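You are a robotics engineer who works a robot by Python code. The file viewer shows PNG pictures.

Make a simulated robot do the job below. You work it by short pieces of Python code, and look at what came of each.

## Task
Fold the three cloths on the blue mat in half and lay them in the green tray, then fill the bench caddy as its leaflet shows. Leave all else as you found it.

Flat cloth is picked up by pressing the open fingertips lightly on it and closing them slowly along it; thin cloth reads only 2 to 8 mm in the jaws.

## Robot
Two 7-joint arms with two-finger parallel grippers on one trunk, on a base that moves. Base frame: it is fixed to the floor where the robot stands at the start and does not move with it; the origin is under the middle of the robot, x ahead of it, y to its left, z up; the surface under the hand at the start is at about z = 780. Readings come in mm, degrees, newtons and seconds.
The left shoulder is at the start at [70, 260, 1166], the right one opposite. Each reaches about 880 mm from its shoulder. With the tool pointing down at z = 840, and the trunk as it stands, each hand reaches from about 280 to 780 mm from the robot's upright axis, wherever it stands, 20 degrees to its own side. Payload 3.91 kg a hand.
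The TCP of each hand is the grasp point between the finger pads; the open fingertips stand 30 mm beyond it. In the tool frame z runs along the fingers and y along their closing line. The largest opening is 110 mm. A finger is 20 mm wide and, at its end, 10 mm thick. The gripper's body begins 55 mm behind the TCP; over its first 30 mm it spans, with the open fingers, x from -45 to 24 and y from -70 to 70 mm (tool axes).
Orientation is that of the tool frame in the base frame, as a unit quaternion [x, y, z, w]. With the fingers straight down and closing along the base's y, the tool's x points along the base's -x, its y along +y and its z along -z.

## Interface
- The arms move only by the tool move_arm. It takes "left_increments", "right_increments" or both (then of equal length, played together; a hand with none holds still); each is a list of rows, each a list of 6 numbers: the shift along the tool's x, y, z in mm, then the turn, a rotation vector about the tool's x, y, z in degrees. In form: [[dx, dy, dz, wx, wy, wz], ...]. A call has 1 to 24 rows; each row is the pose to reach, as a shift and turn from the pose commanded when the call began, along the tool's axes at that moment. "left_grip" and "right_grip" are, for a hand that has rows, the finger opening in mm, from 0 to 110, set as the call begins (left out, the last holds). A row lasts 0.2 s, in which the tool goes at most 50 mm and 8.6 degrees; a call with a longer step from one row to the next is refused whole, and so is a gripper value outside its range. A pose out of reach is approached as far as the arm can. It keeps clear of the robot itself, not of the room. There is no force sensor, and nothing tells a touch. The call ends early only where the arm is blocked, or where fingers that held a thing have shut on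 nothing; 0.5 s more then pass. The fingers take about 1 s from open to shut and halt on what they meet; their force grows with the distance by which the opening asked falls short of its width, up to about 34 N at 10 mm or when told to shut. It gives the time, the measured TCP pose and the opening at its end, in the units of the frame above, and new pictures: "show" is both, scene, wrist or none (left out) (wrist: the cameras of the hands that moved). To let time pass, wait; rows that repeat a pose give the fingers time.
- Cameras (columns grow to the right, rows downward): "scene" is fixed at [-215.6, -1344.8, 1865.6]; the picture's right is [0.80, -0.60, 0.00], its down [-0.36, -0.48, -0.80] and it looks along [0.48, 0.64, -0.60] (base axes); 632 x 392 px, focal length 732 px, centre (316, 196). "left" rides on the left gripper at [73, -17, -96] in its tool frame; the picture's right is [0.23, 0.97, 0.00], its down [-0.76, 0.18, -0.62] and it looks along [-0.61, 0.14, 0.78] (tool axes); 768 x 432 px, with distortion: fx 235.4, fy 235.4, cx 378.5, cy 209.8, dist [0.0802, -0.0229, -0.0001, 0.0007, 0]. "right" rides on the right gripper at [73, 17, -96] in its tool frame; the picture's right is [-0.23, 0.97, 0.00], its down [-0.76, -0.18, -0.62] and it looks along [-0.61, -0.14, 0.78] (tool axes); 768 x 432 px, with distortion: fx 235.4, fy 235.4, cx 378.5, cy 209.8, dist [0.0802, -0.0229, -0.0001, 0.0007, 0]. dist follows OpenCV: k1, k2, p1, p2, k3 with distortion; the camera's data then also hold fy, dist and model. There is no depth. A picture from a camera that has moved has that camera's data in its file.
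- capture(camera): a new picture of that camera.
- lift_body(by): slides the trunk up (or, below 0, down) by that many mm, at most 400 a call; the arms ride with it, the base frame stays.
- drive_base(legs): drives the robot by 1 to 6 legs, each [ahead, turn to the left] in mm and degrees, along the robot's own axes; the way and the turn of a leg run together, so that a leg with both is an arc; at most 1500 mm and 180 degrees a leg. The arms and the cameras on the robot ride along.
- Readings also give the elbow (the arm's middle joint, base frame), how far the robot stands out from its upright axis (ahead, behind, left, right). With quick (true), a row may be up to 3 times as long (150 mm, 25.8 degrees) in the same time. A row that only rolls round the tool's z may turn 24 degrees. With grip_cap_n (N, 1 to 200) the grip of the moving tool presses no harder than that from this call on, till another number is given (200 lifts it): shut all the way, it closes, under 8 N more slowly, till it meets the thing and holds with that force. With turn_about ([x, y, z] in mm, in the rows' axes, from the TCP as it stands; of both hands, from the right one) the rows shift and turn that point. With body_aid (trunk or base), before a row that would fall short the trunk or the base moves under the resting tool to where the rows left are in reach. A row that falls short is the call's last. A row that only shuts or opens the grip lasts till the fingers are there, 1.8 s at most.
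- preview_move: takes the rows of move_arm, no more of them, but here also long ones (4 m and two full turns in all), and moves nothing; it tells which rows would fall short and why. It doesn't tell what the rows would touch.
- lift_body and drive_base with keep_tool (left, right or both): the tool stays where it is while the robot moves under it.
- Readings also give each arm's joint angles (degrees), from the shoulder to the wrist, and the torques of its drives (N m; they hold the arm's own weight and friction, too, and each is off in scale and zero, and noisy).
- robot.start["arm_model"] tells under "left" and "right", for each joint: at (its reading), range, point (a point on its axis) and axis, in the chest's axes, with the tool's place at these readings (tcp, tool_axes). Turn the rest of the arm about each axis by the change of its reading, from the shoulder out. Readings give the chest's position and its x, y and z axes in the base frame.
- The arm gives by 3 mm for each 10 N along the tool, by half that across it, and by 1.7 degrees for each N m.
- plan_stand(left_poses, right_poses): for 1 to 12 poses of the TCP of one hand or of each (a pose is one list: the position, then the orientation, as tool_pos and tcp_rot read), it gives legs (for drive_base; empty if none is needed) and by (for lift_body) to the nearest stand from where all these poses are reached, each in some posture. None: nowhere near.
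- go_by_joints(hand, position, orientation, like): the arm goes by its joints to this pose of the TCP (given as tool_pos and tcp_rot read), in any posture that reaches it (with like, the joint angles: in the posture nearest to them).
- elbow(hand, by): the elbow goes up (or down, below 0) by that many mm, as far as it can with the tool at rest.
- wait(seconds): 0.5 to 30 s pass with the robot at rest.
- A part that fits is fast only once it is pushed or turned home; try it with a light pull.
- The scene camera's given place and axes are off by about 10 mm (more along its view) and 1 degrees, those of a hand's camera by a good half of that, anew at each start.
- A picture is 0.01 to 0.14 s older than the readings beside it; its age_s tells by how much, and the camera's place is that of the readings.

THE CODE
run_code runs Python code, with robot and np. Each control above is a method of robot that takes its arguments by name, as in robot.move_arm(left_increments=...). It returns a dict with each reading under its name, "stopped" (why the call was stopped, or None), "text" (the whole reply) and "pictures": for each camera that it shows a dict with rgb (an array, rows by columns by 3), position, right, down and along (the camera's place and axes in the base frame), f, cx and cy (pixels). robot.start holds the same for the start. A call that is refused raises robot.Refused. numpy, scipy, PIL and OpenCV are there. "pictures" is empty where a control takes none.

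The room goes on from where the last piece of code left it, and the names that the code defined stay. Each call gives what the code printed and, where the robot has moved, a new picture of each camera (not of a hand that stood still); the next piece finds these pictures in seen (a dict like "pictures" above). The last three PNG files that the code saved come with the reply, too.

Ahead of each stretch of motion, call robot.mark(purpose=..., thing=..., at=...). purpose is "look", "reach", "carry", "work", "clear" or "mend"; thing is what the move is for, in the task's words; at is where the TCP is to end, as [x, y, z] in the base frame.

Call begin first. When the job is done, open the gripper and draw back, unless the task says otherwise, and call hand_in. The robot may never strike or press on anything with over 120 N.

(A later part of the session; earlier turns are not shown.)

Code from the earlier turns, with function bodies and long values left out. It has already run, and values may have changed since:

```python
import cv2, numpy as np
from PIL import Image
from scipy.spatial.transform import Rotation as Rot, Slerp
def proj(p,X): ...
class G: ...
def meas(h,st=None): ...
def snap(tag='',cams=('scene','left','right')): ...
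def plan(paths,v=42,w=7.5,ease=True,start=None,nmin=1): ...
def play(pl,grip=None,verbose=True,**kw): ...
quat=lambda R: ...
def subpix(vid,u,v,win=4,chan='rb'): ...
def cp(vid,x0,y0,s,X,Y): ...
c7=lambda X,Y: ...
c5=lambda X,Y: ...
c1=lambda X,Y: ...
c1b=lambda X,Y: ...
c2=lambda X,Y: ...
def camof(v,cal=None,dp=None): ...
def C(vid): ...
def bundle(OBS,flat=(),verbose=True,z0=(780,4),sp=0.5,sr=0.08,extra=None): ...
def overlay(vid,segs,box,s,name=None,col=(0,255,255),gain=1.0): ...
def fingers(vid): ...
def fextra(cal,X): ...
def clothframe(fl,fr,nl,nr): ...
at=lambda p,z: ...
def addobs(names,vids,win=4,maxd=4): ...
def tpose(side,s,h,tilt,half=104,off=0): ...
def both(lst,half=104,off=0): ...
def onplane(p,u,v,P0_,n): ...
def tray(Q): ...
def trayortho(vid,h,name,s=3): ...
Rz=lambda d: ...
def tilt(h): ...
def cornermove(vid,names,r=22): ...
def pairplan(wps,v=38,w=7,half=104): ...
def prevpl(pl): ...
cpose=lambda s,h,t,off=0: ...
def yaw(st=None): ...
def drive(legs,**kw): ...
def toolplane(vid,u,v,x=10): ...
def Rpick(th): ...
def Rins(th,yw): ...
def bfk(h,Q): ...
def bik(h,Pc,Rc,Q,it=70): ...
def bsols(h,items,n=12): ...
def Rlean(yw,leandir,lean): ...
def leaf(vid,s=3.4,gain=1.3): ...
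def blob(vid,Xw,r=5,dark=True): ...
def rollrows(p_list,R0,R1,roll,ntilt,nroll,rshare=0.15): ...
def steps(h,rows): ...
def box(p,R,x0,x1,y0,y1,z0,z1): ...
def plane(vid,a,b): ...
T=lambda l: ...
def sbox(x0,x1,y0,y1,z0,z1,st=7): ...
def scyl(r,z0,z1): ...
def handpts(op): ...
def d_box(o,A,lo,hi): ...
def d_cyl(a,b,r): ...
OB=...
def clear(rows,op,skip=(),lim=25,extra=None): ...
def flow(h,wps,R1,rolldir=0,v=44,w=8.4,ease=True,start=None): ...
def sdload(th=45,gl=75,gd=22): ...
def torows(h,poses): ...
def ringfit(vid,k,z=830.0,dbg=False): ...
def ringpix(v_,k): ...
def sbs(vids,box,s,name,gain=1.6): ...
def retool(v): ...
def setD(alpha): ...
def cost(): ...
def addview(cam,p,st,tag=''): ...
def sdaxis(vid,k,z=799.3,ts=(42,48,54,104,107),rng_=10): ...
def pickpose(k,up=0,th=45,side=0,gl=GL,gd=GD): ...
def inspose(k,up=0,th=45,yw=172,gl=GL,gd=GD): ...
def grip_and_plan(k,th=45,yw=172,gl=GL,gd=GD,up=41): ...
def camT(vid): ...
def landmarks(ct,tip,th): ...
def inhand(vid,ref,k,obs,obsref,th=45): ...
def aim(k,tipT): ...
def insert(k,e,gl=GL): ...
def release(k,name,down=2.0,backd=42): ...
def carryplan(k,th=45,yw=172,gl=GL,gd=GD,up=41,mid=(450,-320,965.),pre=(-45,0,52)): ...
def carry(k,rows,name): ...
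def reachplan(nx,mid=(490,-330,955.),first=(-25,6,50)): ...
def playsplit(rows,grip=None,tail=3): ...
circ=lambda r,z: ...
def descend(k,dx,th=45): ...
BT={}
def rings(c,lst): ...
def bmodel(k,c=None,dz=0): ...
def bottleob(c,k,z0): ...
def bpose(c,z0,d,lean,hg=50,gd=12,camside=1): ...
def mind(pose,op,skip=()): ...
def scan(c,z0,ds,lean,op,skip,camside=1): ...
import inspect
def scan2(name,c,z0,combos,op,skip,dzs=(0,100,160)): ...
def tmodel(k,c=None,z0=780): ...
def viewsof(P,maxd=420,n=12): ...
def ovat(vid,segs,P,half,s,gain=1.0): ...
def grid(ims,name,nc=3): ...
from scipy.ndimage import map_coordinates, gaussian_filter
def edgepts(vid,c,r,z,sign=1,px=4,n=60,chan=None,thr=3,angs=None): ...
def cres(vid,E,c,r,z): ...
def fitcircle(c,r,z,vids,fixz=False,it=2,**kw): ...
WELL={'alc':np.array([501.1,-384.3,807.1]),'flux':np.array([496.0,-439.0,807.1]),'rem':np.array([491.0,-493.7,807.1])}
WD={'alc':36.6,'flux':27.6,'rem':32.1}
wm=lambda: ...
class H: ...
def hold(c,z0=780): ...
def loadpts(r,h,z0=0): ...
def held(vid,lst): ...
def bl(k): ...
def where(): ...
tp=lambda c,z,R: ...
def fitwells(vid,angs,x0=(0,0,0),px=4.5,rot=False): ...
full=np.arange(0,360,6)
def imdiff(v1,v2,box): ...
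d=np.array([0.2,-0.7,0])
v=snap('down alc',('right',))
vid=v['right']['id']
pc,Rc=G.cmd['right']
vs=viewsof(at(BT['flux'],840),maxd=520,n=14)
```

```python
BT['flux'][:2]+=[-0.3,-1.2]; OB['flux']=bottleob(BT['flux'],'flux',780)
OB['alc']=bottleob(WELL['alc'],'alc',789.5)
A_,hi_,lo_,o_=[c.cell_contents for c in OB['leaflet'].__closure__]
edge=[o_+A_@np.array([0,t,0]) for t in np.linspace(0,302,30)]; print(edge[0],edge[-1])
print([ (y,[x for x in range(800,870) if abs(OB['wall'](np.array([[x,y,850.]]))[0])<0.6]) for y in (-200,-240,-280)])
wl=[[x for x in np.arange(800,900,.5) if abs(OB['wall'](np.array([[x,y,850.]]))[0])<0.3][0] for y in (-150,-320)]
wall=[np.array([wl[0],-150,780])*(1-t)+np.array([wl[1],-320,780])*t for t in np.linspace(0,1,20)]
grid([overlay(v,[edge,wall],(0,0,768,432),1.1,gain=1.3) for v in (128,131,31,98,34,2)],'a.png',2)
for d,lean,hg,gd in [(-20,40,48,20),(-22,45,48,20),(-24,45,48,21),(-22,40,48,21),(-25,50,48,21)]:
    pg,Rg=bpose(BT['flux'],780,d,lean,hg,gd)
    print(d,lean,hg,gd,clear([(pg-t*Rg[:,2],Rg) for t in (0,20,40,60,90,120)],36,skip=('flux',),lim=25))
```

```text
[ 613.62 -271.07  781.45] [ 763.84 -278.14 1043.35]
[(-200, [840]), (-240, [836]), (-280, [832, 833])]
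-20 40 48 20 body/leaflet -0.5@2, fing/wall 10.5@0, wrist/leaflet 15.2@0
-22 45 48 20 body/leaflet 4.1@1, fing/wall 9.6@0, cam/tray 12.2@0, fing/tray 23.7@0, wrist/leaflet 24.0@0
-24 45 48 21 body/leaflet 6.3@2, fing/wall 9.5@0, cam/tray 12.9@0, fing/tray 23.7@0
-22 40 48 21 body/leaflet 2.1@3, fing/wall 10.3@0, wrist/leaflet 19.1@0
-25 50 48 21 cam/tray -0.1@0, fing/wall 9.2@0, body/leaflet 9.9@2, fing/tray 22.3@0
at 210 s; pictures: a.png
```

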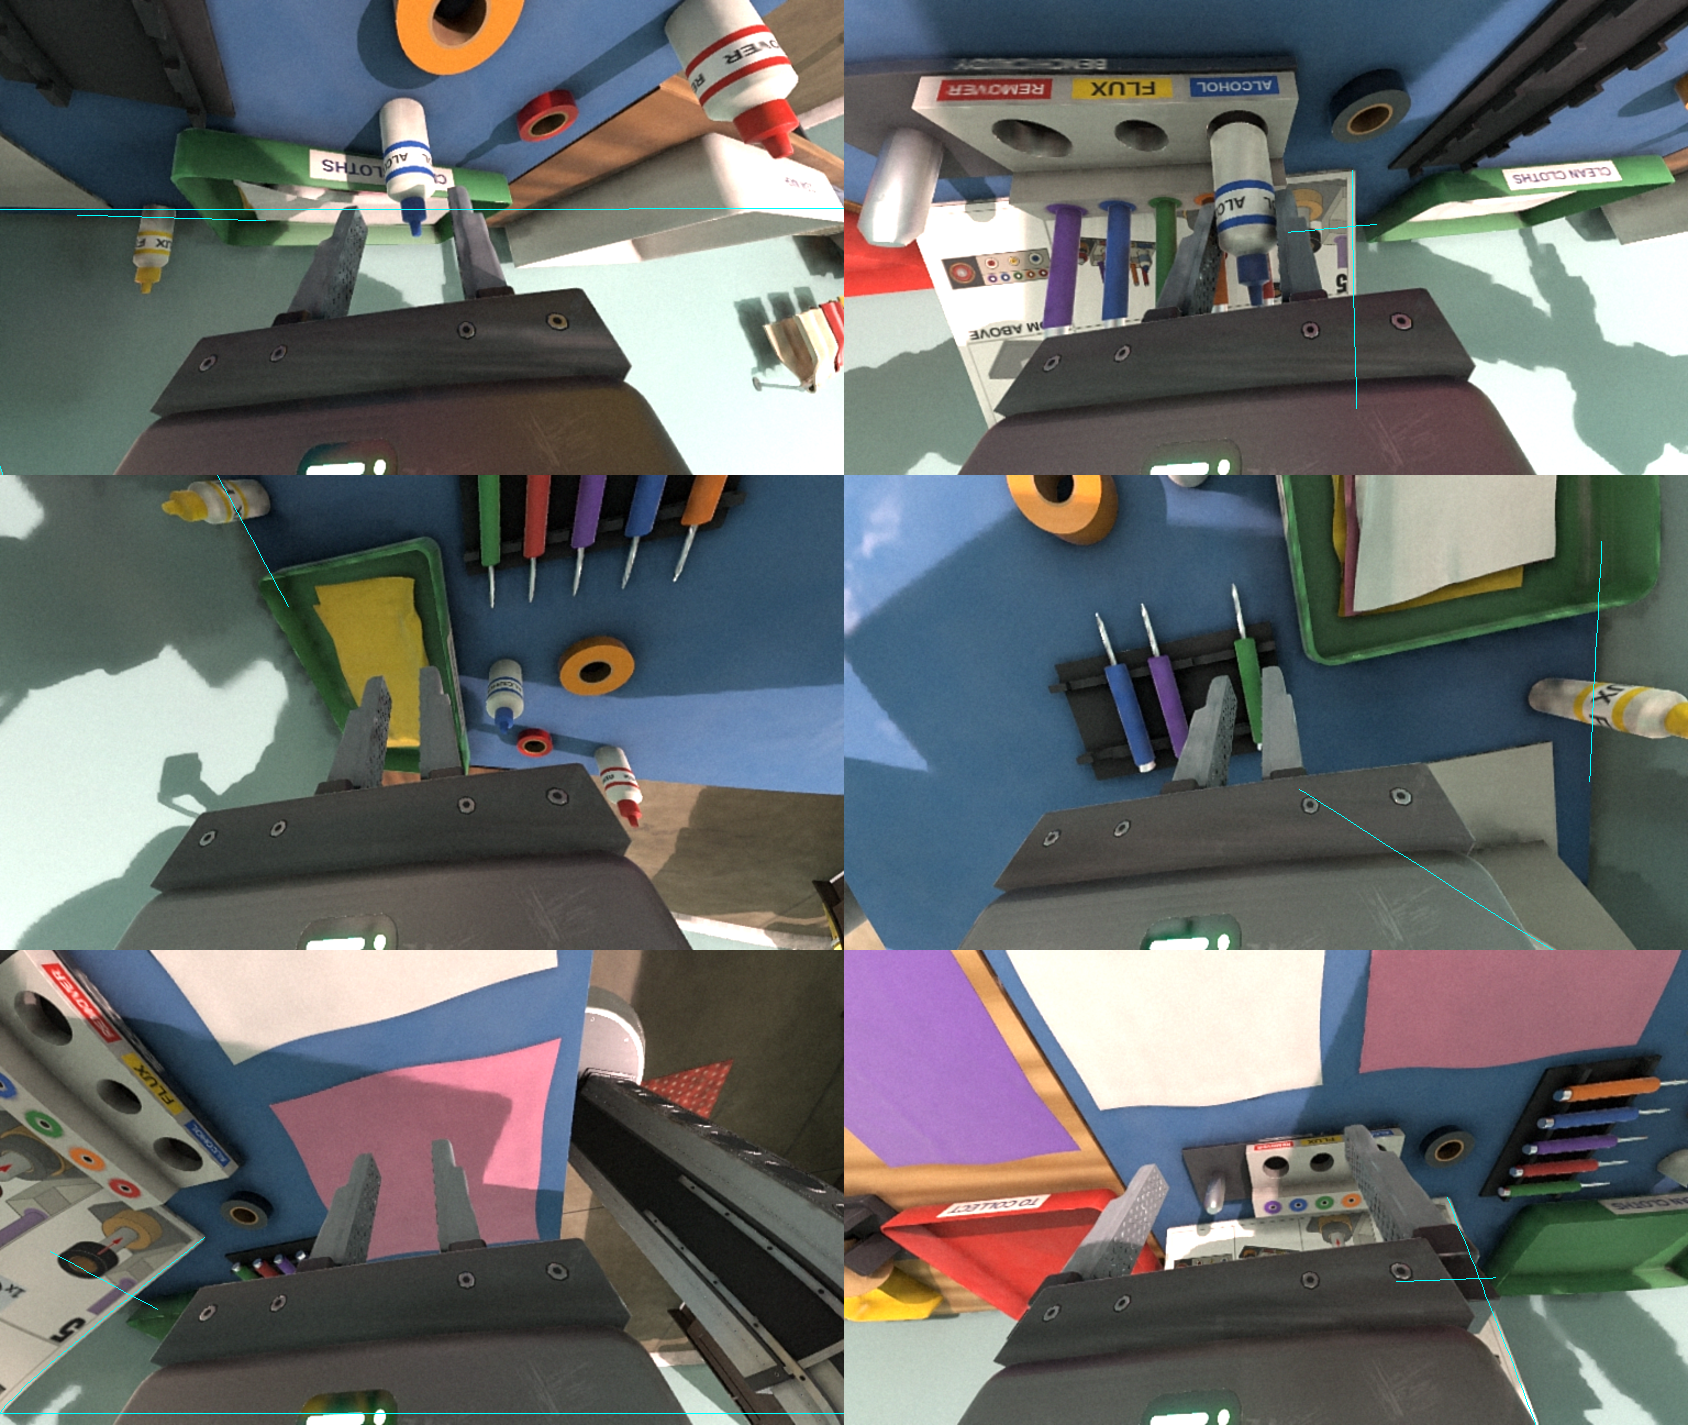

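```python
for d,lean,hg,gd in [(-24,45,48,21),(-27,45,48,21),(-27,43,48,21),(-30,45,48,21)]:
    pg,Rg=bpose(BT['flux'],780,d,lean,hg,gd)
    path=[(pg-t*Rg[:,2]+s*Rg[:,1],Rg) for t,s in [(0,0),(10,2),(20,4),(30,5),(40,5),(60,6),(90,12),(120,20)]]
    print(d,lean,hg,gd,clear(path,40,lim=25),Rg[:,1])
pgF,RgF=bpose(BT['flux'],780,-27,45,48,21)
preF=pgF-50*RgF[:,2]+5*RgF[:,1]
pc,Rc=G.cmd['right']
rows=flow('right',[(pc-45*Rc[:,2]+[-6,0,0],0.03,26),((490,-290,945),0.35),((600,-175,965),0.85),(preF-60*RgF[:,2]+12*RgF[:,1],1),(preF,1,25)],RgF)
print(steps('right',rows)); print(clear(rows,42,lim=30)); prevpl({'right':rows})
```

```text
-24 45 48 21 fing/flux 3.5@2, body/leaflet 8.5@1, fing/wall 8.9@0, cam/tray 12.9@0, fing/tray 21.5@2 [0.41 0.91 0.  ]
-27 45 48 21 fing/flux 3.5@2, fing/wall 7.6@0, body/leaflet 12.1@1, cam/tray 12.9@0, fing/tray 21.4@2 [0.45 0.89 0.  ]
-27 43 48 21 fing/flux 3.5@2, fing/wall 7.6@0, body/leaflet 11.2@1, cam/tray 18.2@0, fing/tray 21.6@2 [0.45 0.89 0.  ]
-30 45 48 21 fing/flux 3.5@2, fing/wall 6.5@0, cam/tray 12.9@0, body/leaflet 14.8@0, fing/tray 21.4@2 [ 0.5   0.87 -0.  ]
[(17, 0.3), (26, 0.6), (35, 4.5), (44, 3.8), (44, 4.0), (44, 5.1), (44, 4.5), (44, 4.8), (43, 5.4), (44, 1.7), (44, 1.6), (44, 2.1), (25, 0.0), (25, 0.0), (14, 0.0)]
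fing/alc 2.2@0, body/leaflet 15.1@14, fing/flux 18.6@14, fing/caddy hi 25.7@0, fing/caddy lo 28.1@0, fing/in o 28.6@0
15 rows: right hand would fall short: row 4, 5, 6, 7, 8, 9, 10, 11, 12, 13, 14, 15 (row 4: joint 3, 7 at its end (1 is at the shoulder); short by 5.0 mm and 1.0 degrees; another posture of the arm reaches the last pose; with body_aid the robot looks for a place from which the rows are in reach)
at 210 s; pictures: scene
```

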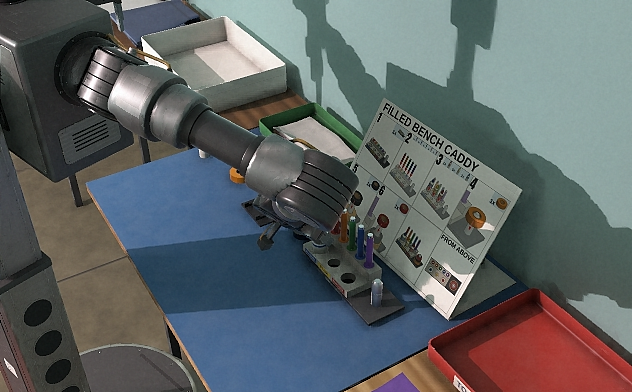

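```python
OB['alc']=bottleob((500,-384.2),'alc',789.5)
pgF,RgF=bpose(BT['flux'],780,-26,44,48,21)
preF=pgF-50*RgF[:,2]+5*RgF[:,1]
for wps in [[(pc-48*Rc[:,2]+[-4,0,0],0.0,26),((480,-310,915),0.08),((590,-185,935),0.55),(preF-60*RgF[:,2]+12*RgF[:,1],0.97),(preF,1,25)],
            [(pc-48*Rc[:,2]+[-4,0,0],0.0,26),((480,-300,912),0.0),((580,-185,925),0.4),(preF-60*RgF[:,2]+12*RgF[:,1],0.95),(preF,1,25)]]:
    rows=flow('right',wps,RgF)
    print(steps('right',rows)); print(clear(rows,42,lim=30)); 
    if prevpl({'right':rows}): break
print(np.array([r[0] for r in rows]))
```

```text
[(16, 0.0), (25, 0.0), (29, 1.2), (43, 1.2), (43, 3.0), (43, 3.9), (43, 3.8), (42, 4.4), (42, 5.2), (43, 4.2), (43, 4.1), (40, 5.2), (24, 0.5), (24, 0.4), (13, 0.2)]
fing/alc -0.1@2, body/leaflet 13.5@14, fing/flux 18.1@14, fing/caddy hi 25.4@0, fing/in o 27.0@0, fing/caddy lo 29.0@0
15 rows: right hand would fall short: row 5, 6, 7, 8, 9, 10, 11, 12, 13 (row 5: joint 3, 7 at its end (1 is at the shoulder); short by 11.0 mm and 1.0 degrees; another posture of the arm reaches the last pose; with body_aid the robot looks for a place from which the rows are in reach)
[(17, 0.0), (25, 0.0), (30, 0.0), (43, 0.0), (43, 1.7), (43, 3.7), (43, 3.6), (43, 4.3), (43, 5.8), (43, 5.0), (43, 5.1), (38, 6.3), (24, 0.8), (24, 0.6), (13, 0.3)]
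fing/alc -1.4@2, body/leaflet 13.5@14, fing/flux 18.1@14, fing/caddy hi 25.5@0, fing/in o 26.8@0, fing/caddy lo 29.5@0
15 rows: right hand would fall short: row 6, 7, 8, 9, 10, 11, 12, 13 (row 6: joint 3, 7 at its end (1 is at the shoulder); short by 37.0 mm and 3.0 degrees; another posture of the arm reaches the last pose; with body_aid the robot looks for a place from which the rows are in reach)
[[ 480.17 -389.89  867.8 ]
 [ 464.   -391.93  887.23]
 [ 464.84 -366.93  903.9 ]
 [ 473.16 -325.07  909.09]
 [ 486.15 -284.46  914.03]
 [ 506.24 -246.74  918.47]
 [ 532.05 -212.63  922.17]
 [ 566.4  -187.53  924.75]
 [ 609.09 -185.11  924.89]
 [ 652.09 -185.51  924.45]
 [ 695.08 -186.24  923.66]
 [ 733.43 -187.91  921.74]
 [ 751.56 -196.72  908.78]
 [ 760.95 -209.18  890.14]
 [ 762.56 -216.59  879.07]]
at 210 s; pictures: scene
```

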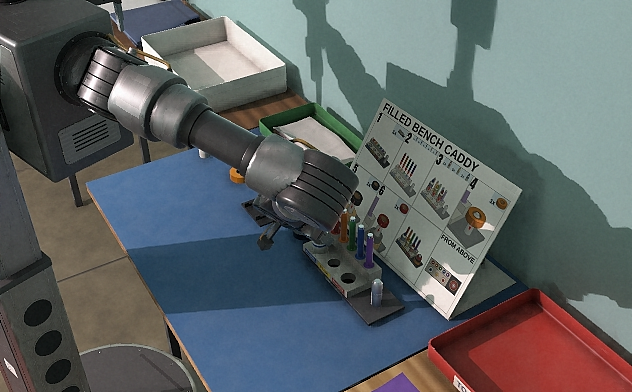

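```python
RL=lambda d,l: Rlean(d+180,d,l)
cands={
'A':[(pc-35*Rc[:,2],Rc),(np.array([462,-391,903.]),RL(10,28)),(np.array([490,-320,905.]),RL(10,20)),(np.array([590,-205,915.]),RL(2,26)),(preF-60*RgF[:,2]+12*RgF[:,1],RL(-24,43)),(preF,RgF)],
'B':[(pc-35*Rc[:,2],Rc),(np.array([462,-391,903.]),RL(14,28)),(np.array([490,-320,905.]),RL(20,20)),(np.array([590,-205,915.]),RL(10,26)),(preF-60*RgF[:,2]+12*RgF[:,1],RL(-24,43)),(preF,RgF)],
'C':[(pc-35*Rc[:,2],Rc),(np.array([462,-391,903.]),RL(10,31)),(np.array([495,-315,895.]),RL(10,28)),(np.array([590,-205,905.]),RL(2,33)),(preF-60*RgF[:,2]+12*RgF[:,1],RL(-24,43)),(preF,RgF)],
}
RW={}
for n,wp in cands.items():
    rows=plan({'right':wp},v=[26,30,44,44,44,25])['right']; RW[n]=rows
    print(n,clear(rows,44,lim=30)); prevpl({'right':rows})
```

```text
A fing/alc -0.9@3, body/leaflet 13.5@15, fing/flux 18.7@14, fing/caddy hi 23.0@0, fing/in o 23.0@0, fing/caddy lo 29.2@0
16 rows: right hand would fall short: row 10 (row 10: joint 5, 7 at its end (1 is at the shoulder); short by 37.0 mm and 8.0 degrees; another posture of the arm reaches the last pose; with body_aid the robot looks for a place from which the rows are in reach)
B fing/alc -4.9@3, body/leaflet 13.5@16, fing/flux 18.7@15, fing/in o 23.1@0, fing/caddy hi 23.1@0, fing/caddy lo 29.3@0
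17 rows: every row is in reach
C fing/alc 0.4@2, body/leaflet 13.5@14, fing/flux 18.7@13, fing/in o 23.2@0, fing/caddy hi 23.3@0, fing/caddy lo 29.4@0
15 rows: right hand would fall short: row 9 (row 9: joint 5, 7 at its end (1 is at the shoulder); short by 9.0 mm and 2.0 degrees; another posture of the arm reaches the last pose; with body_aid the robot looks for a place from which the rows are in reach)
at 210 s; pictures: scene
```

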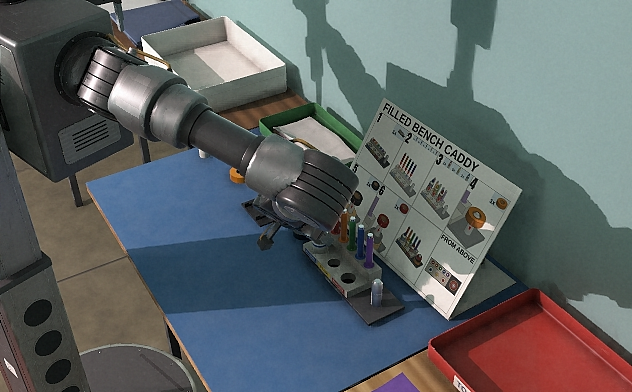

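```python
def densify(rows,start=None,k=4):
    pr=[start or G.cmd['right']]+rows; out=[]
    for (p0,R0),(p1,R1) in zip(pr,pr[1:]):
        rv=Rot.from_matrix(R0.T@R1).as_rotvec()
        for t in np.arange(1,k+1)/k: out.append((p0+(p1-p0)*t,R0@Rot.from_rotvec(rv*t).as_matrix()))
    return out
cands={
'B2':[(pc-35*Rc[:,2],Rc),(np.array([463,-390,925.]),RL(14,24)),(np.array([490,-320,925.]),RL(20,18)),(np.array([590,-205,915.]),RL(12,28)),(preF-60*RgF[:,2]+12*RgF[:,1],RL(-22,43)),(preF,RgF)],
'B3':[(pc-35*Rc[:,2],Rc),(np.array([463,-390,925.]),RL(14,24)),(np.array([490,-320,925.]),RL(22,18)),(np.array([600,-200,910.]),RL(14,34)),(preF-60*RgF[:,2]+12*RgF[:,1],RL(-20,44)),(preF,RgF)],
}
for n,wp in cands.items():
    rows=plan({'right':wp},v=[26,34,44,44,44,25])['right']; RW[n]=rows
    print(n,steps('right',rows)); print(clear(densify(rows),44,lim=30)); print(clear(densify(rows)[10:],44,lim=15)); prevpl({'right':rows+[(pgF-25*RgF[:,2]+4*RgF[:,1],RgF),(pgF,RgF)]})
```

```text
B2 [(14, 0.0), (26, 1.4), (31, 7.4), (22, 6.6), (44, 3.8), (44, 2.4), (44, 3.2), (44, 3.2), (39, 4.6), (30, 7.5), (34, 7.5), (33, 7.5), (26, 7.5), (18, 6.1), (24, 1.7), (25, 1.4), (11, 0.6)]
fing/alc 3.0@3, fing/caddy hi 12.8@0, body/leaflet 13.5@67, fing/in o 17.3@0, fing/flux 18.5@65, fing/caddy lo 20.6@0, fing/in g 28.4@0, body/alc 29.1@0
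fing/alc 8.0@7, body/leaflet 13.5@57
19 rows: every row is in reach
B3 [(14, 0.0), (26, 1.4), (31, 7.4), (20, 6.9), (44, 4.5), (44, 3.3), (44, 4.2), (44, 4.1), (44, 5.1), (30, 7.3), (33, 7.5), (32, 7.5), (26, 7.5), (18, 6.4), (24, 2.5), (25, 2.0), (11, 0.8)]
fing/alc 3.0@3, fing/caddy hi 12.9@0, body/leaflet 13.5@67, fing/in o 17.3@0, fing/flux 18.3@64, fing/caddy lo 20.6@0, fing/in g 28.4@0, body/alc 29.1@0
fing/alc 7.7@7, body/leaflet 13.5@57
19 rows: every row is in reach
at 210 s; pictures: scene
```

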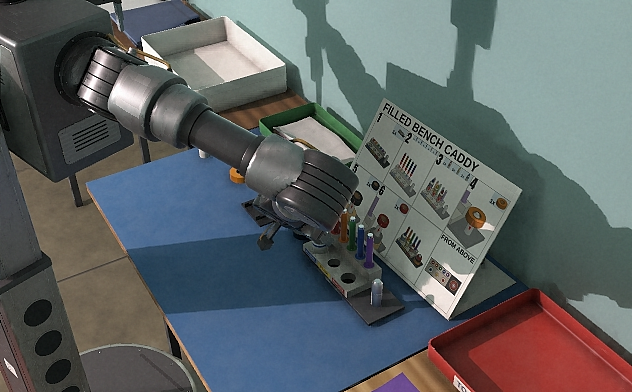

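```python
wp=[(pc-35*Rc[:,2],Rc),(np.array([463,-390,931.]),RL(14,24)),(np.array([490,-320,930.]),RL(22,18)),(np.array([600,-200,912.]),RL(14,34)),(preF-60*RgF[:,2]+14*RgF[:,1],RL(-20,44)),(preF,RgF)]
rows=plan({'right':wp},v=[26,34,44,44,44,22])['right']
print(clear(densify(rows)[10:],42,lim=20))
if prevpl({'right':rows}):
    robot.mark(purpose='clear',thing='alcohol bottle',at=[463.,-390.,931.])
    play({'right':[G.cmd['right']]},grip={'right':42})
    robot.mark(purpose='reach',thing='flux bottle',at=[float(x) for x in pgF])
    play({'right':rows})
    v=snap('pre flux',('scene','right')); vid=v['right']['id']
    ovat(vid,bmodel('flux')+fingers(vid)+[wall],at(BT['flux'],830),(90,90),5.5,1.2).save('o.png')
    overlay(vid,[edge,wall],(0,0,768,432),2,'o2.png')
    Image.fromarray(v['scene']['rgb']).crop((200,40,480,330)).resize((1120,1160),Image.BICUBIC).save('s.png')
```

```text
fing/alc 13.1@8, body/leaflet 13.5@61, fing/flux 17.8@58
18 rows: every row is in reach
right pos [ 491.6 -386.1  855.4] err [-0.18  1.18 -0.95] rerr 0.6 open 42.7 q [49.4, 75.1, -105.7, 125.2, 1.6, -50.5, 93.9] tq [7.94, 8.26, 4.48, 3.77, 1.06, 0.17, 0.06]
t 210.1 chest [35.3, -61.6, 1291.8] base [37.1, -64.5, 11.1] stopped None
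right pos [ 763.4 -217.3  880.6] err [ 0.84 -0.71  1.53] rerr 0.6 open 42.7 q [64.7, 23.7, -82.5, 67.5, -59.3, -62.1, 154.7] tq [22.39, -0.01, 6.37, 1.82, 0.53, -0.58, 0.1]
t 214.2 chest [35.0, -61.5, 1292.8] base [37.1, -64.5, 11.1] stopped None
views {'scene': 134, 'right': 135}
at 214 s; pictures: scene, right, o.png, o2.png, s.png
```

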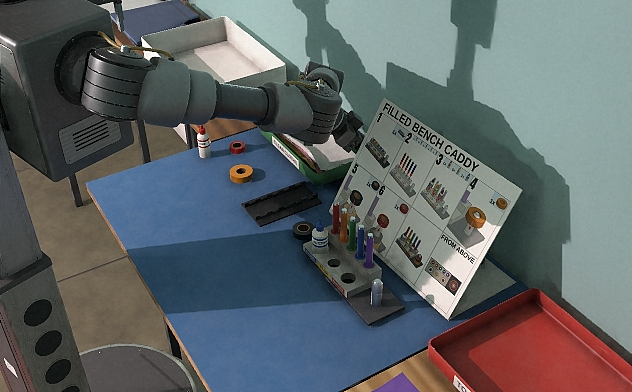

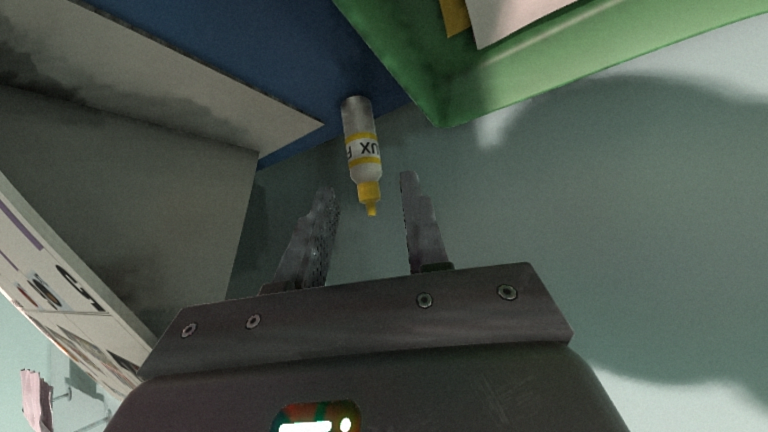

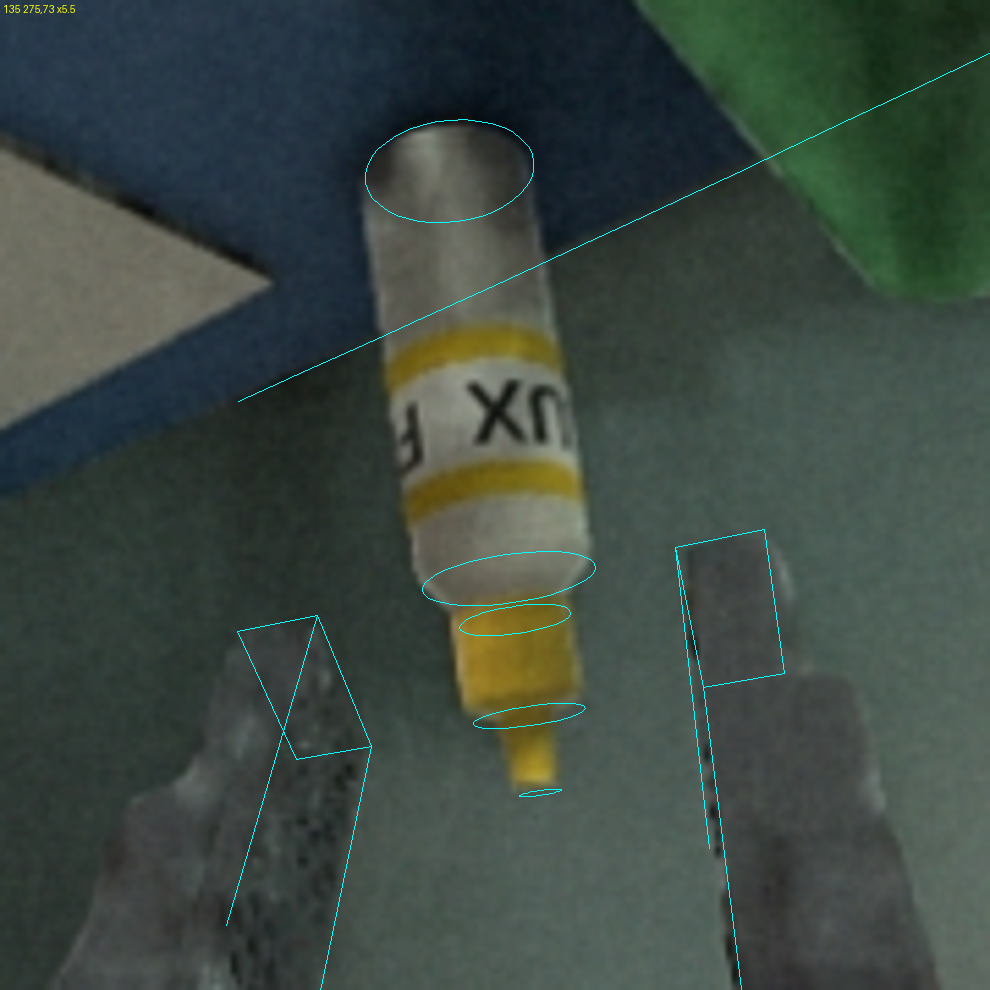

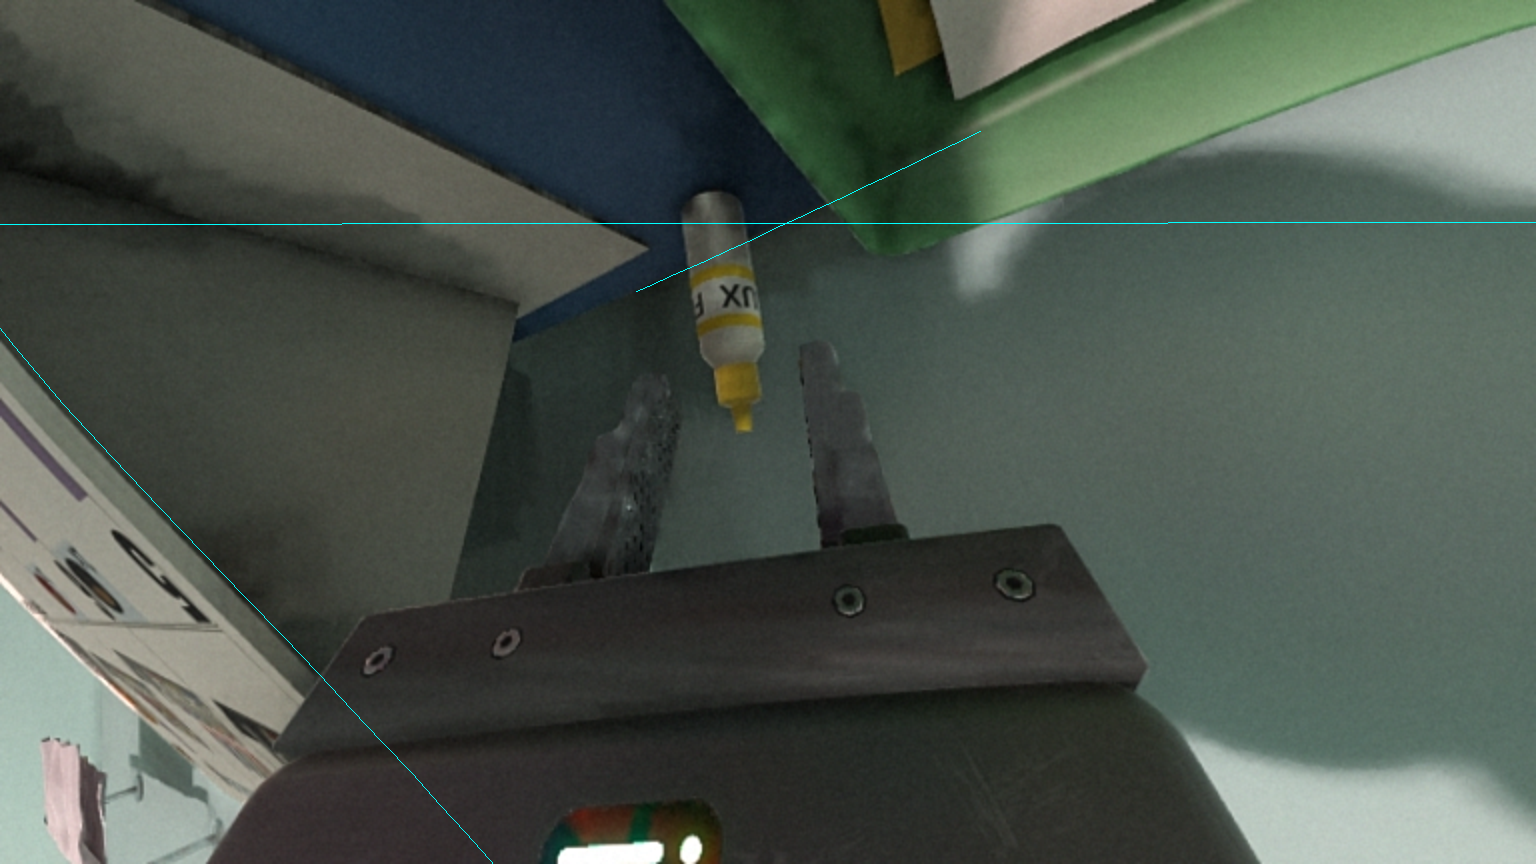

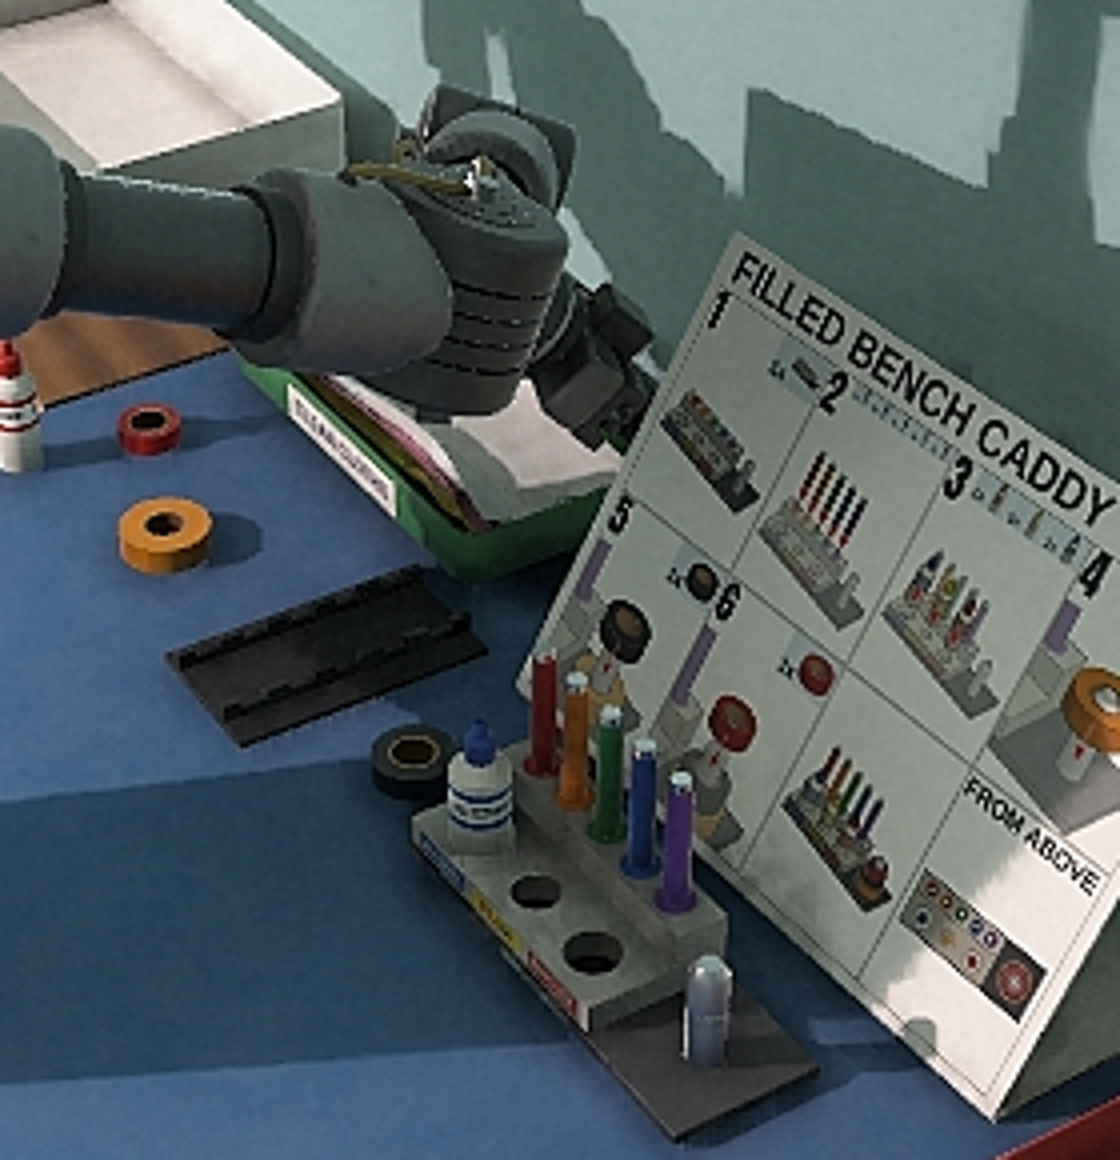

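```python
BT['flux'][:2]+=-0.5*RgF[:2,1]; BT['flux'][2]=872; OB['flux']=bottleob(BT['flux'],'flux',780)
pgF,RgF=bpose(BT['flux'],780,-26,44,47,21)
pg=pgF-np.array([0.9,-0.5,0.6])
rows=[(pg-t*RgF[:,2]+s*RgF[:,1],RgF) for t,s in [(39,4.7),(23,3.5),(8,1.2),(0,0)]]
print(steps('right',rows),clear(densify(rows),42.7,lim=20))
play({'right':rows})
p,R=meas('right'); lat=(at(BT['flux'],828)-p)@R[:,1]; print('lateral offset',lat)
if abs(lat)<1.5 and not G.st['stopped']:
    play({'right':[G.cmd['right']]},grip={'right':0},grip_cap_n=13)
    v=snap('grip flux',('right',)); vid=v['right']['id']
    ovat(vid,bmodel('flux'),at(BT['flux'],830),(70,95),5.5,1.3).save('o.png')
```

```text
[(12, 0.0), (16, 0.0), (15, 0.0), (8, 0.0)] fing/flux 5.6@7, fing/wall 8.7@15, body/leaflet 9.9@11, cam/tray 14.0@15
right pos [ 791.9 -235.9  843.4] err [1.43 0.35 1.89] rerr 0.6 open 42.7 q [64.4, 22.2, -89.4, 56.7, -44.1, -54.0, 144.3] tq [23.59, 1.13, 5.9, 1.3, 0.71, -0.52, 0.11]
t 215.5 chest [35.1, -61.2, 1292.8] base [37.1, -64.5, 11.1] stopped None
lateral offset -0.8630770746431482
right pos [ 791.3 -236.5  843.4] err [ 0.83 -0.25  1.89] rerr 0.9 open 23.6 q [64.3, 22.4, -89.7, 57.2, -43.5, -54.5, 144.4] tq [23.31, 0.7, 5.82, 0.86, 0.93, -0.32, 0.07]
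t 217.1 chest [35.0, -61.2, 1292.8] base [37.1, -64.5, 11.1] stopped None
views {'right': 136}
at 217 s; pictures: scene, right, o.png
```

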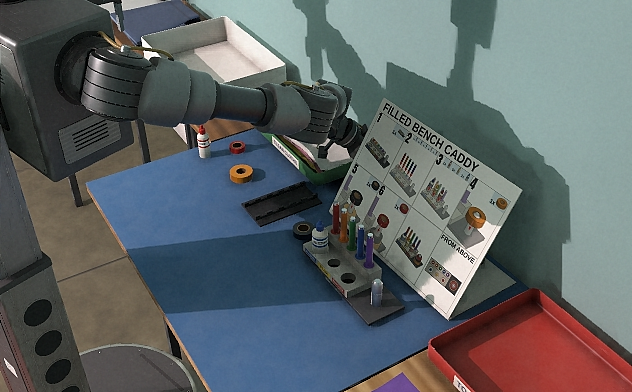

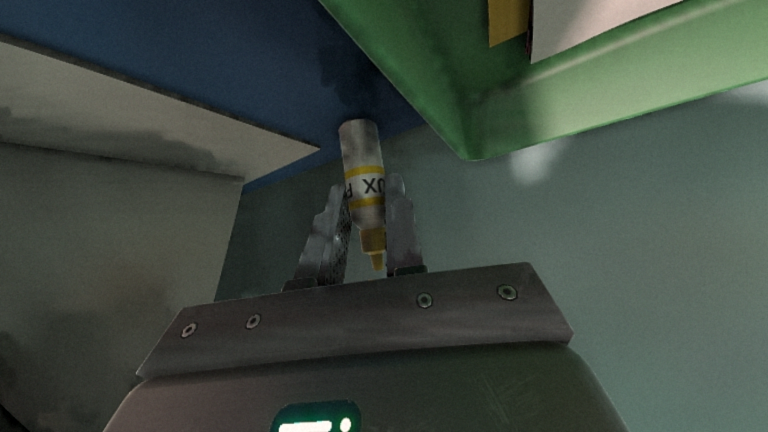

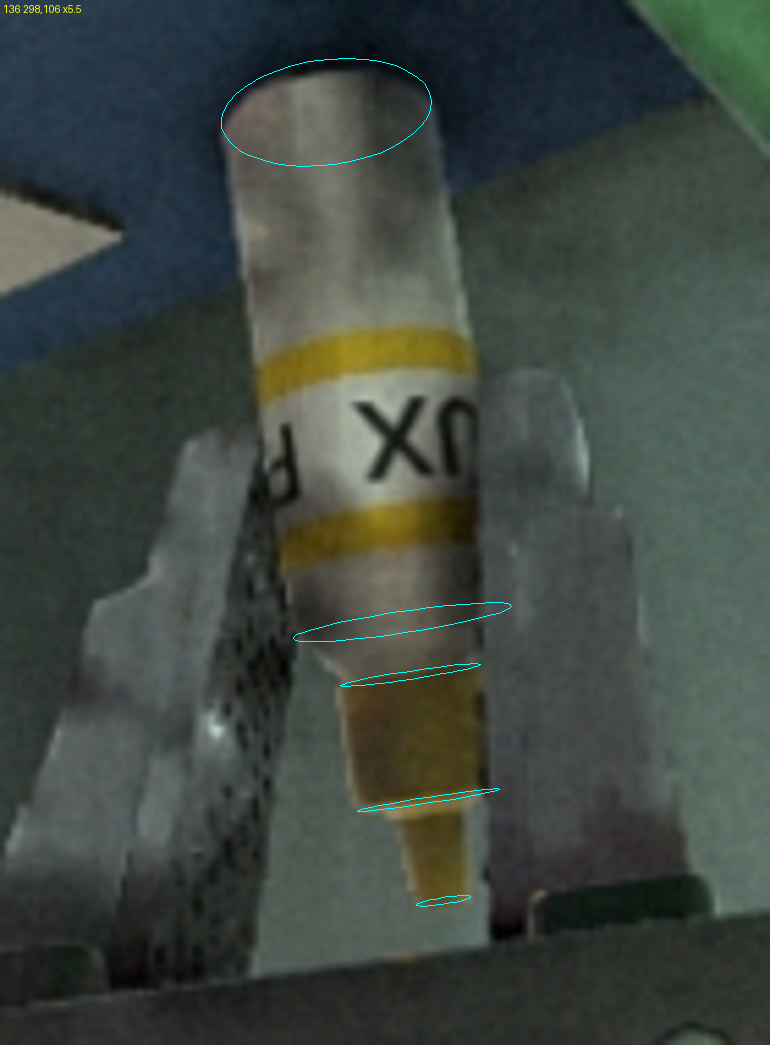

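```python
vs=[o for o in viewsof(at(BT['flux'],840),maxd=700,n=60) if o[2]>20 or o[2]<-50]
print(vs)
grid([ovat(o[1],bmodel('flux'),at(BT['flux'],830),(18,34),11,1.5) for o in vs[:8]],'a.png',4)
```

```text
[(423, 80, 41, 9, [251, 209]), (423, 83, 41, 5, [256, 234]), (425, 81, 41, 9, [253, 211]), (426, 82, 41, 8, [254, 216]), (431, 79, 41, 14, [251, 191]), (446, 94, 43, 7, [270, 220]), (451, 93, 43, 11, [268, 204]), (452, 92, 43, 12, [267, 198]), (455, 85, 43, 8, [268, 216]), (475, 96, 45, 10, [278, 206]), (477, 103, 40, 0, [335, 166]), (478, 102, 40, 4, [331, 151]), (479, 101, 40, 5, [329, 146]), (496, 112, 47, 6, [307, 220]), (501, 111, 47, 10, [305, 206]), (503, 110, 47, 11, [304, 200]), (512, 105, 41, 2, [338, 158]), (524, 121, 49, 5, [324, 207]), (527, 114, 49, 9, [312, 208]), (527, 120, 49, 8, [322, 194]), (530, 119, 48, 9, [320, 188]), (556, 123, 50, 7, [328, 197]), (556, 126, 50, 7, [328, 197])]
at 217 s; pictures: a.png
```

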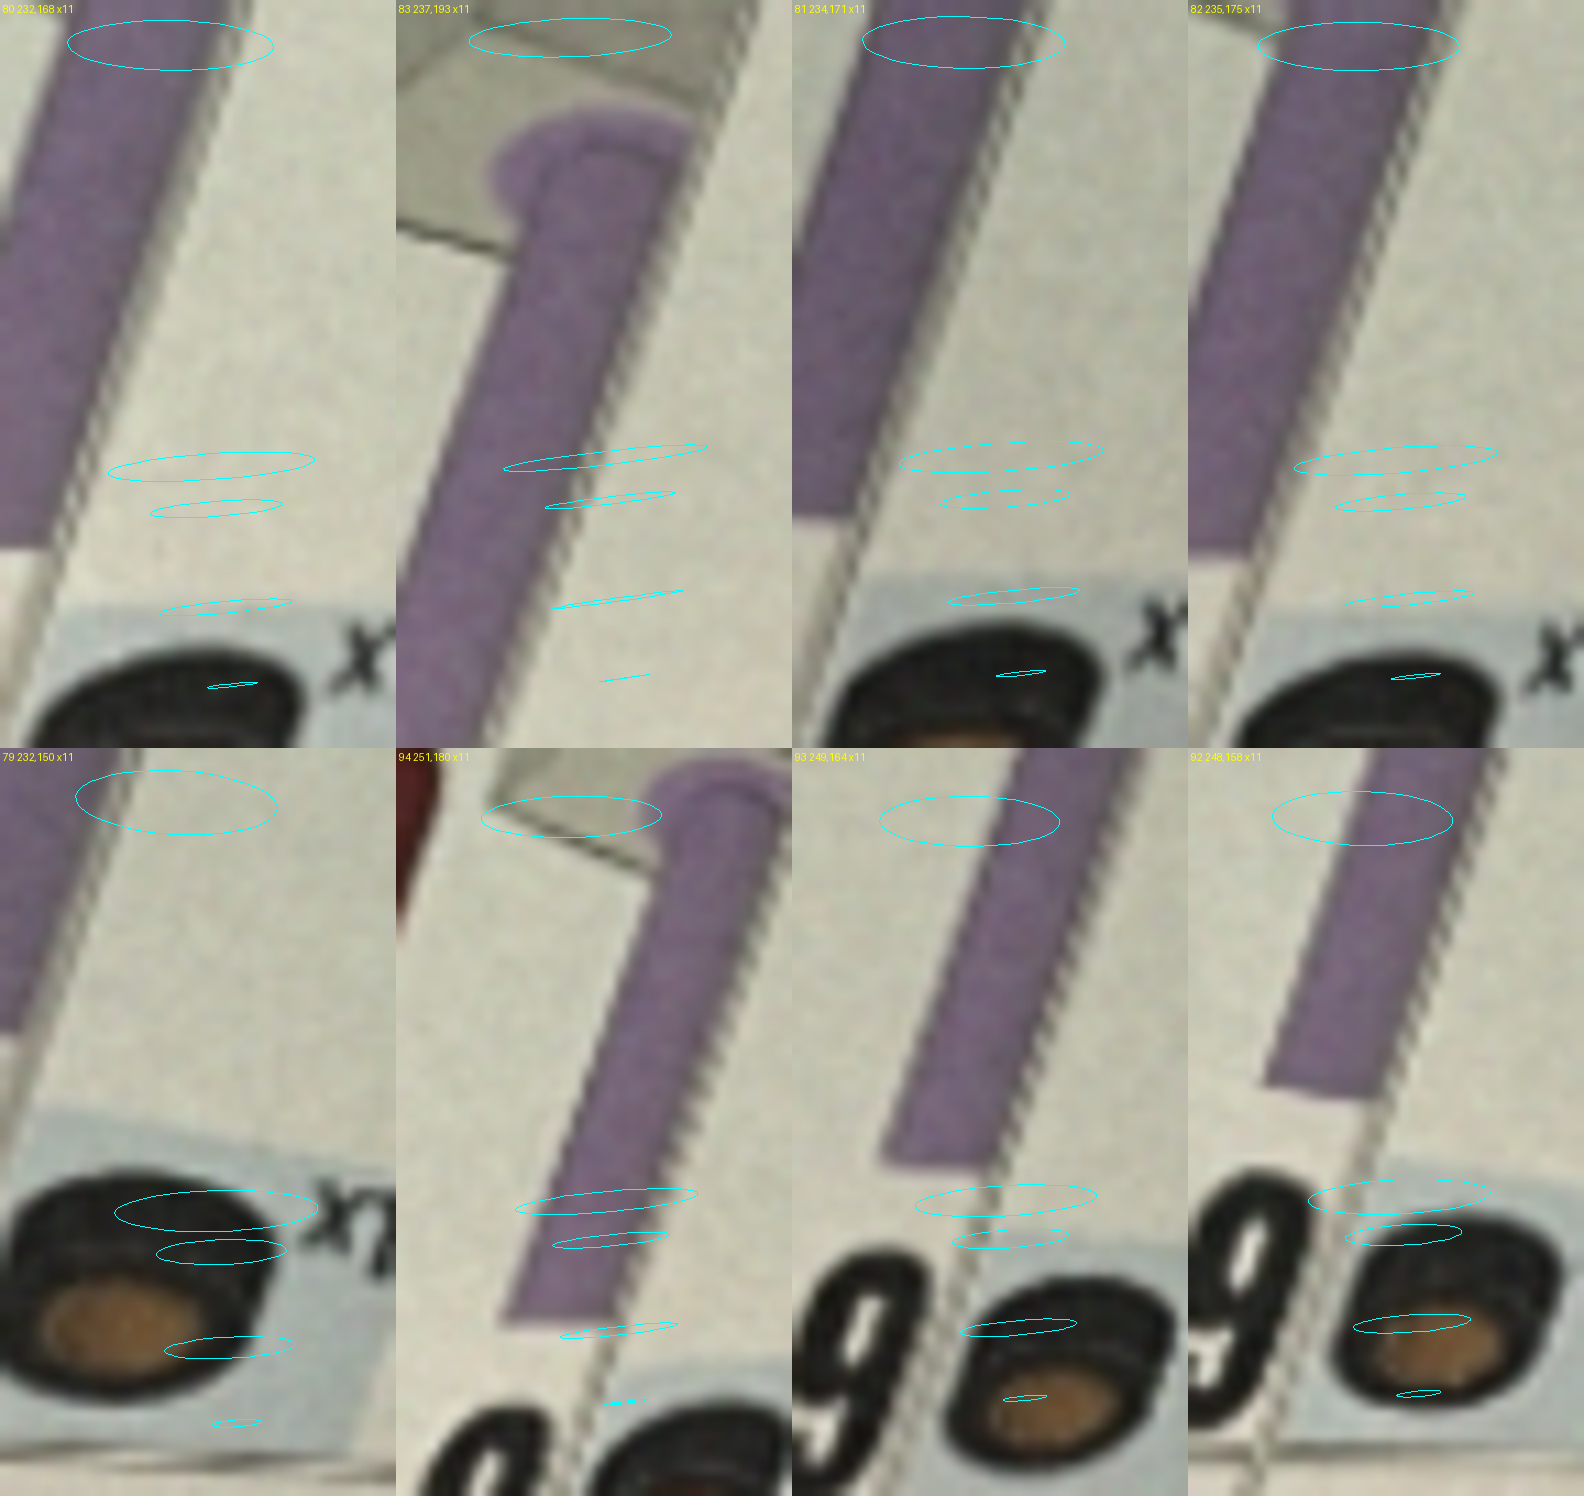

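```python
def frontangs(vid,c,half=62,n=21):
    d=C(vid)['position'][:2]-c[:2]; return np.degrees(np.arctan2(d[1],d[0]))+np.linspace(-half,half,n)
def profile(vid,c,r,chan,zs):
    p=C(vid); g=p['rgb'].astype(float)@np.array(chan,float); A=np.radians(frontangs(vid,c,25,7))
    return np.array([np.mean(map_coordinates(g,proj(p,np.stack([c[0]+r*np.cos(A),c[1]+r*np.sin(A),np.full_like(A,z)],-1)).T[::-1],order=1)) for z in zs])
zs=np.arange(795,840,.1); YEL=(.5,.5,-1)
from scipy.signal import find_peaks
def bandz(vid,c,r,chan):
    pr=gaussian_filter(profile(vid,c,r,chan,zs),4); d=np.gradient(pr,zs)
    up=find_peaks(d,height=d.max()*.45,distance=30)[0]; dn=find_peaks(-d,height=-d.min()*.45,distance=30)[0]
    return np.sort(np.r_[zs[up],zs[dn]])
for v in (136,135,129,128,98,31,52,73,49,70):
    d=at(BT['flux'],820)-C(v)['position']; print(v,round(np.degrees(np.arcsin(-d[2]/np.linalg.norm(d)))),bandz(v,BT['flux'],12.6,YEL))
```

```text
136 14 [810.6 815.1 829.5 834.2]
135 22 [809.9 814.4 829.1 833.6]
129 9 [810.6 815.3 829.9 834.3]
128 15 [810.9 815.5 829.9 834.4]
98 39 [811.4 816.1 830.4 835.2]
31 46 [810.2 815.  829.2 833.9]
52 46 [810.5 815.5 829.6 834.3]
73 46 [811.  815.6 830.1 834.8]
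49 24 [810.1 814.8 829.2 833.9]
70 25 [810.2 814.9 829.3 834. ]
at 217 s; pictures: none, as the robot has not moved
```

```python
hold(BT['flux']); H.b=H.b+np.array([0,0.2,0]); print(H.b,H.a)
def Rup(dir_):   # tool orientation that keeps the load upright, leaning toward dir_
    z=H.R[:,2]; return Rz(dir_-np.degrees(np.arctan2(z[1],z[0])))@H.R
pc,Rc=G.cmd['right']; w=WELL['flux']+[-1.2,0.2,0]
R1=Rup(5); LD=loadpts(12.6,62)
OB['alc']=bottleob((500.5,-384.2),'alc',789.5)
def trial(wp,v,op,skip,ld=None):
    rows=plan({'right':wp},v=v,w=8)['right']
    print(steps('right',rows)); print(clear(densify(rows),op,skip=skip,lim=25,extra=ld)); ok=prevpl({'right':rows}); return rows,ok
wp=[(pc-22*Rc[:,2]+6*Rc[:,1]+[0,0,3],Rc),(pc-100*Rc[:,2]+22*Rc[:,1],Rup(-22)),(np.array([620,-215,975.]),Rup(8)),(np.array([520,-370,1000.]),Rup(14)),(tp(w,875,R1)+[-8,-2,0],Rup(6)),(tp(w,832,R1)+[-1,0,0],R1),(tp(w,812,R1),R1)]
rows,ok=trial(wp,[18,36,44,44,40,30,15],24,('flux',),LD)
```

```text
[34.04 -0.16 55.49] [-0.7   0.   -0.71]
[(9, 0.0), (19, 0.3), (34, 1.7), (34, 1.5), (28, 6.4), (36, 7.6), (39, 7.6), (36, 7.6), (40, 2.4), (42, 1.2), (42, 1.1), (42, 1.2), (40, 0.0), (38, 2.3), (38, 2.5), (32, 2.4), (29, 0.7), (15, 0.1), (6, 0.0)]
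load/mat -0.4@0, load/caddy lo 4.0@75, body/leaflet 10.5@3, load/tray 10.9@12, fing/wall 13.1@0, fing/alc 15.0@75, cam/tray 15.8@0, load/in o 17.4@54, load/caddy hi 17.7@75, load/wall 20.8@0, load/in r 20.9@53, load/alc 24.5@57
19 rows: every row is in reach
at 217 s; pictures: scene
```

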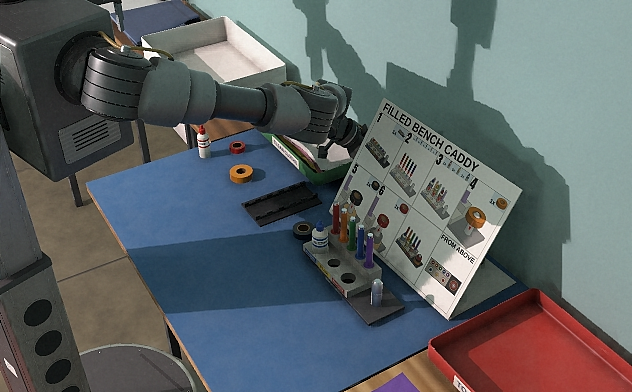

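```python
wp=[(pc-22*Rc[:,2]+6*Rc[:,1]+[0,0,5],Rc),(pc-95*Rc[:,2]+20*Rc[:,1]+[0,0,12],Rup(-22)),(np.array([620,-215,980.]),Rup(8)),(np.array([510,-375,1003.]),Rup(14)),(tp(w,875,R1)+[-8,-2,0],Rup(6)),(tp(w,832,R1)+[-1,0,0],R1),(tp(w,812,R1),R1)]
rows,ok=trial(wp,[18,36,44,44,40,30,15],24,('flux',),LD)
if ok:
    robot.mark(purpose='carry',thing='flux bottle',at=[float(x) for x in tp(w,789.5,R1)])
    play({'right':rows})
    v=snap('hover flux',('scene','right')); vid=v['right']['id']
    print(where(),w,imdiff(136,vid,(350,168,384,208)))
    x,info=fitwells(vid,{'flux':np.arange(120,250,5),'rem':full}); print(x,info)
    segs=sum([rings(WELL[k][:2]+x[:2],[(WD[k]/2,807.1+x[2])]) for k in WELL],[])
    ovat(vid,held(vid,bl('flux'))+segs,where()[0]+[0,0,35],(120,105),5,1.2).save('o.png')
    ovat(vid,held(vid,bl('flux'))[:1]+segs,where()[0],(40,30),15,1.3).save('o2.png')
```

```text
[(10, 0.0), (18, 0.1), (35, 1.8), (35, 1.4), (29, 5.9), (35, 7.7), (40, 7.7), (38, 7.7), (41, 2.6), (43, 1.2), (43, 1.1), (43, 1.2), (42, 0.8), (38, 2.6), (39, 2.7), (33, 2.5), (29, 0.7), (16, 0.1), (7, 0.0)]
load/mat -0.3@0, load/caddy lo 4.0@75, body/leaflet 10.5@3, fing/wall 13.0@0, fing/alc 15.0@75, load/tray 15.2@11, cam/tray 15.9@0, load/caddy hi 17.7@75, load/wall 20.7@0, load/in o 23.2@54
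19 rows: every row is in reach
right pos [ 480.5 -438.6  875.4] err [0.4  1.55 0.  ] rerr 0.5 open 24.0 q [34.1, 80.6, -103.9, 125.8, 35.5, -45.0, 72.4] tq [5.59, 12.72, 3.99, 3.55, 1.22, 0.33, 0.09]
t 222.0 chest [35.0, -61.5, 1292.8] base [37.1, -64.5, 11.1] stopped None
views {'scene': 137, 'right': 138}
(array([ 495.71, -437.43,  812.12]), array([-0.45,  0.12])) [ 494.8 -438.8  807.1] (0.87, array([ 0.11, -1.53], dtype=float32))
[0.71 0.37 0.73] {'flux': (26, 0.15), 'rem': (55, 0.11)}
at 222 s; pictures: scene, right, o.png, o2.png
```

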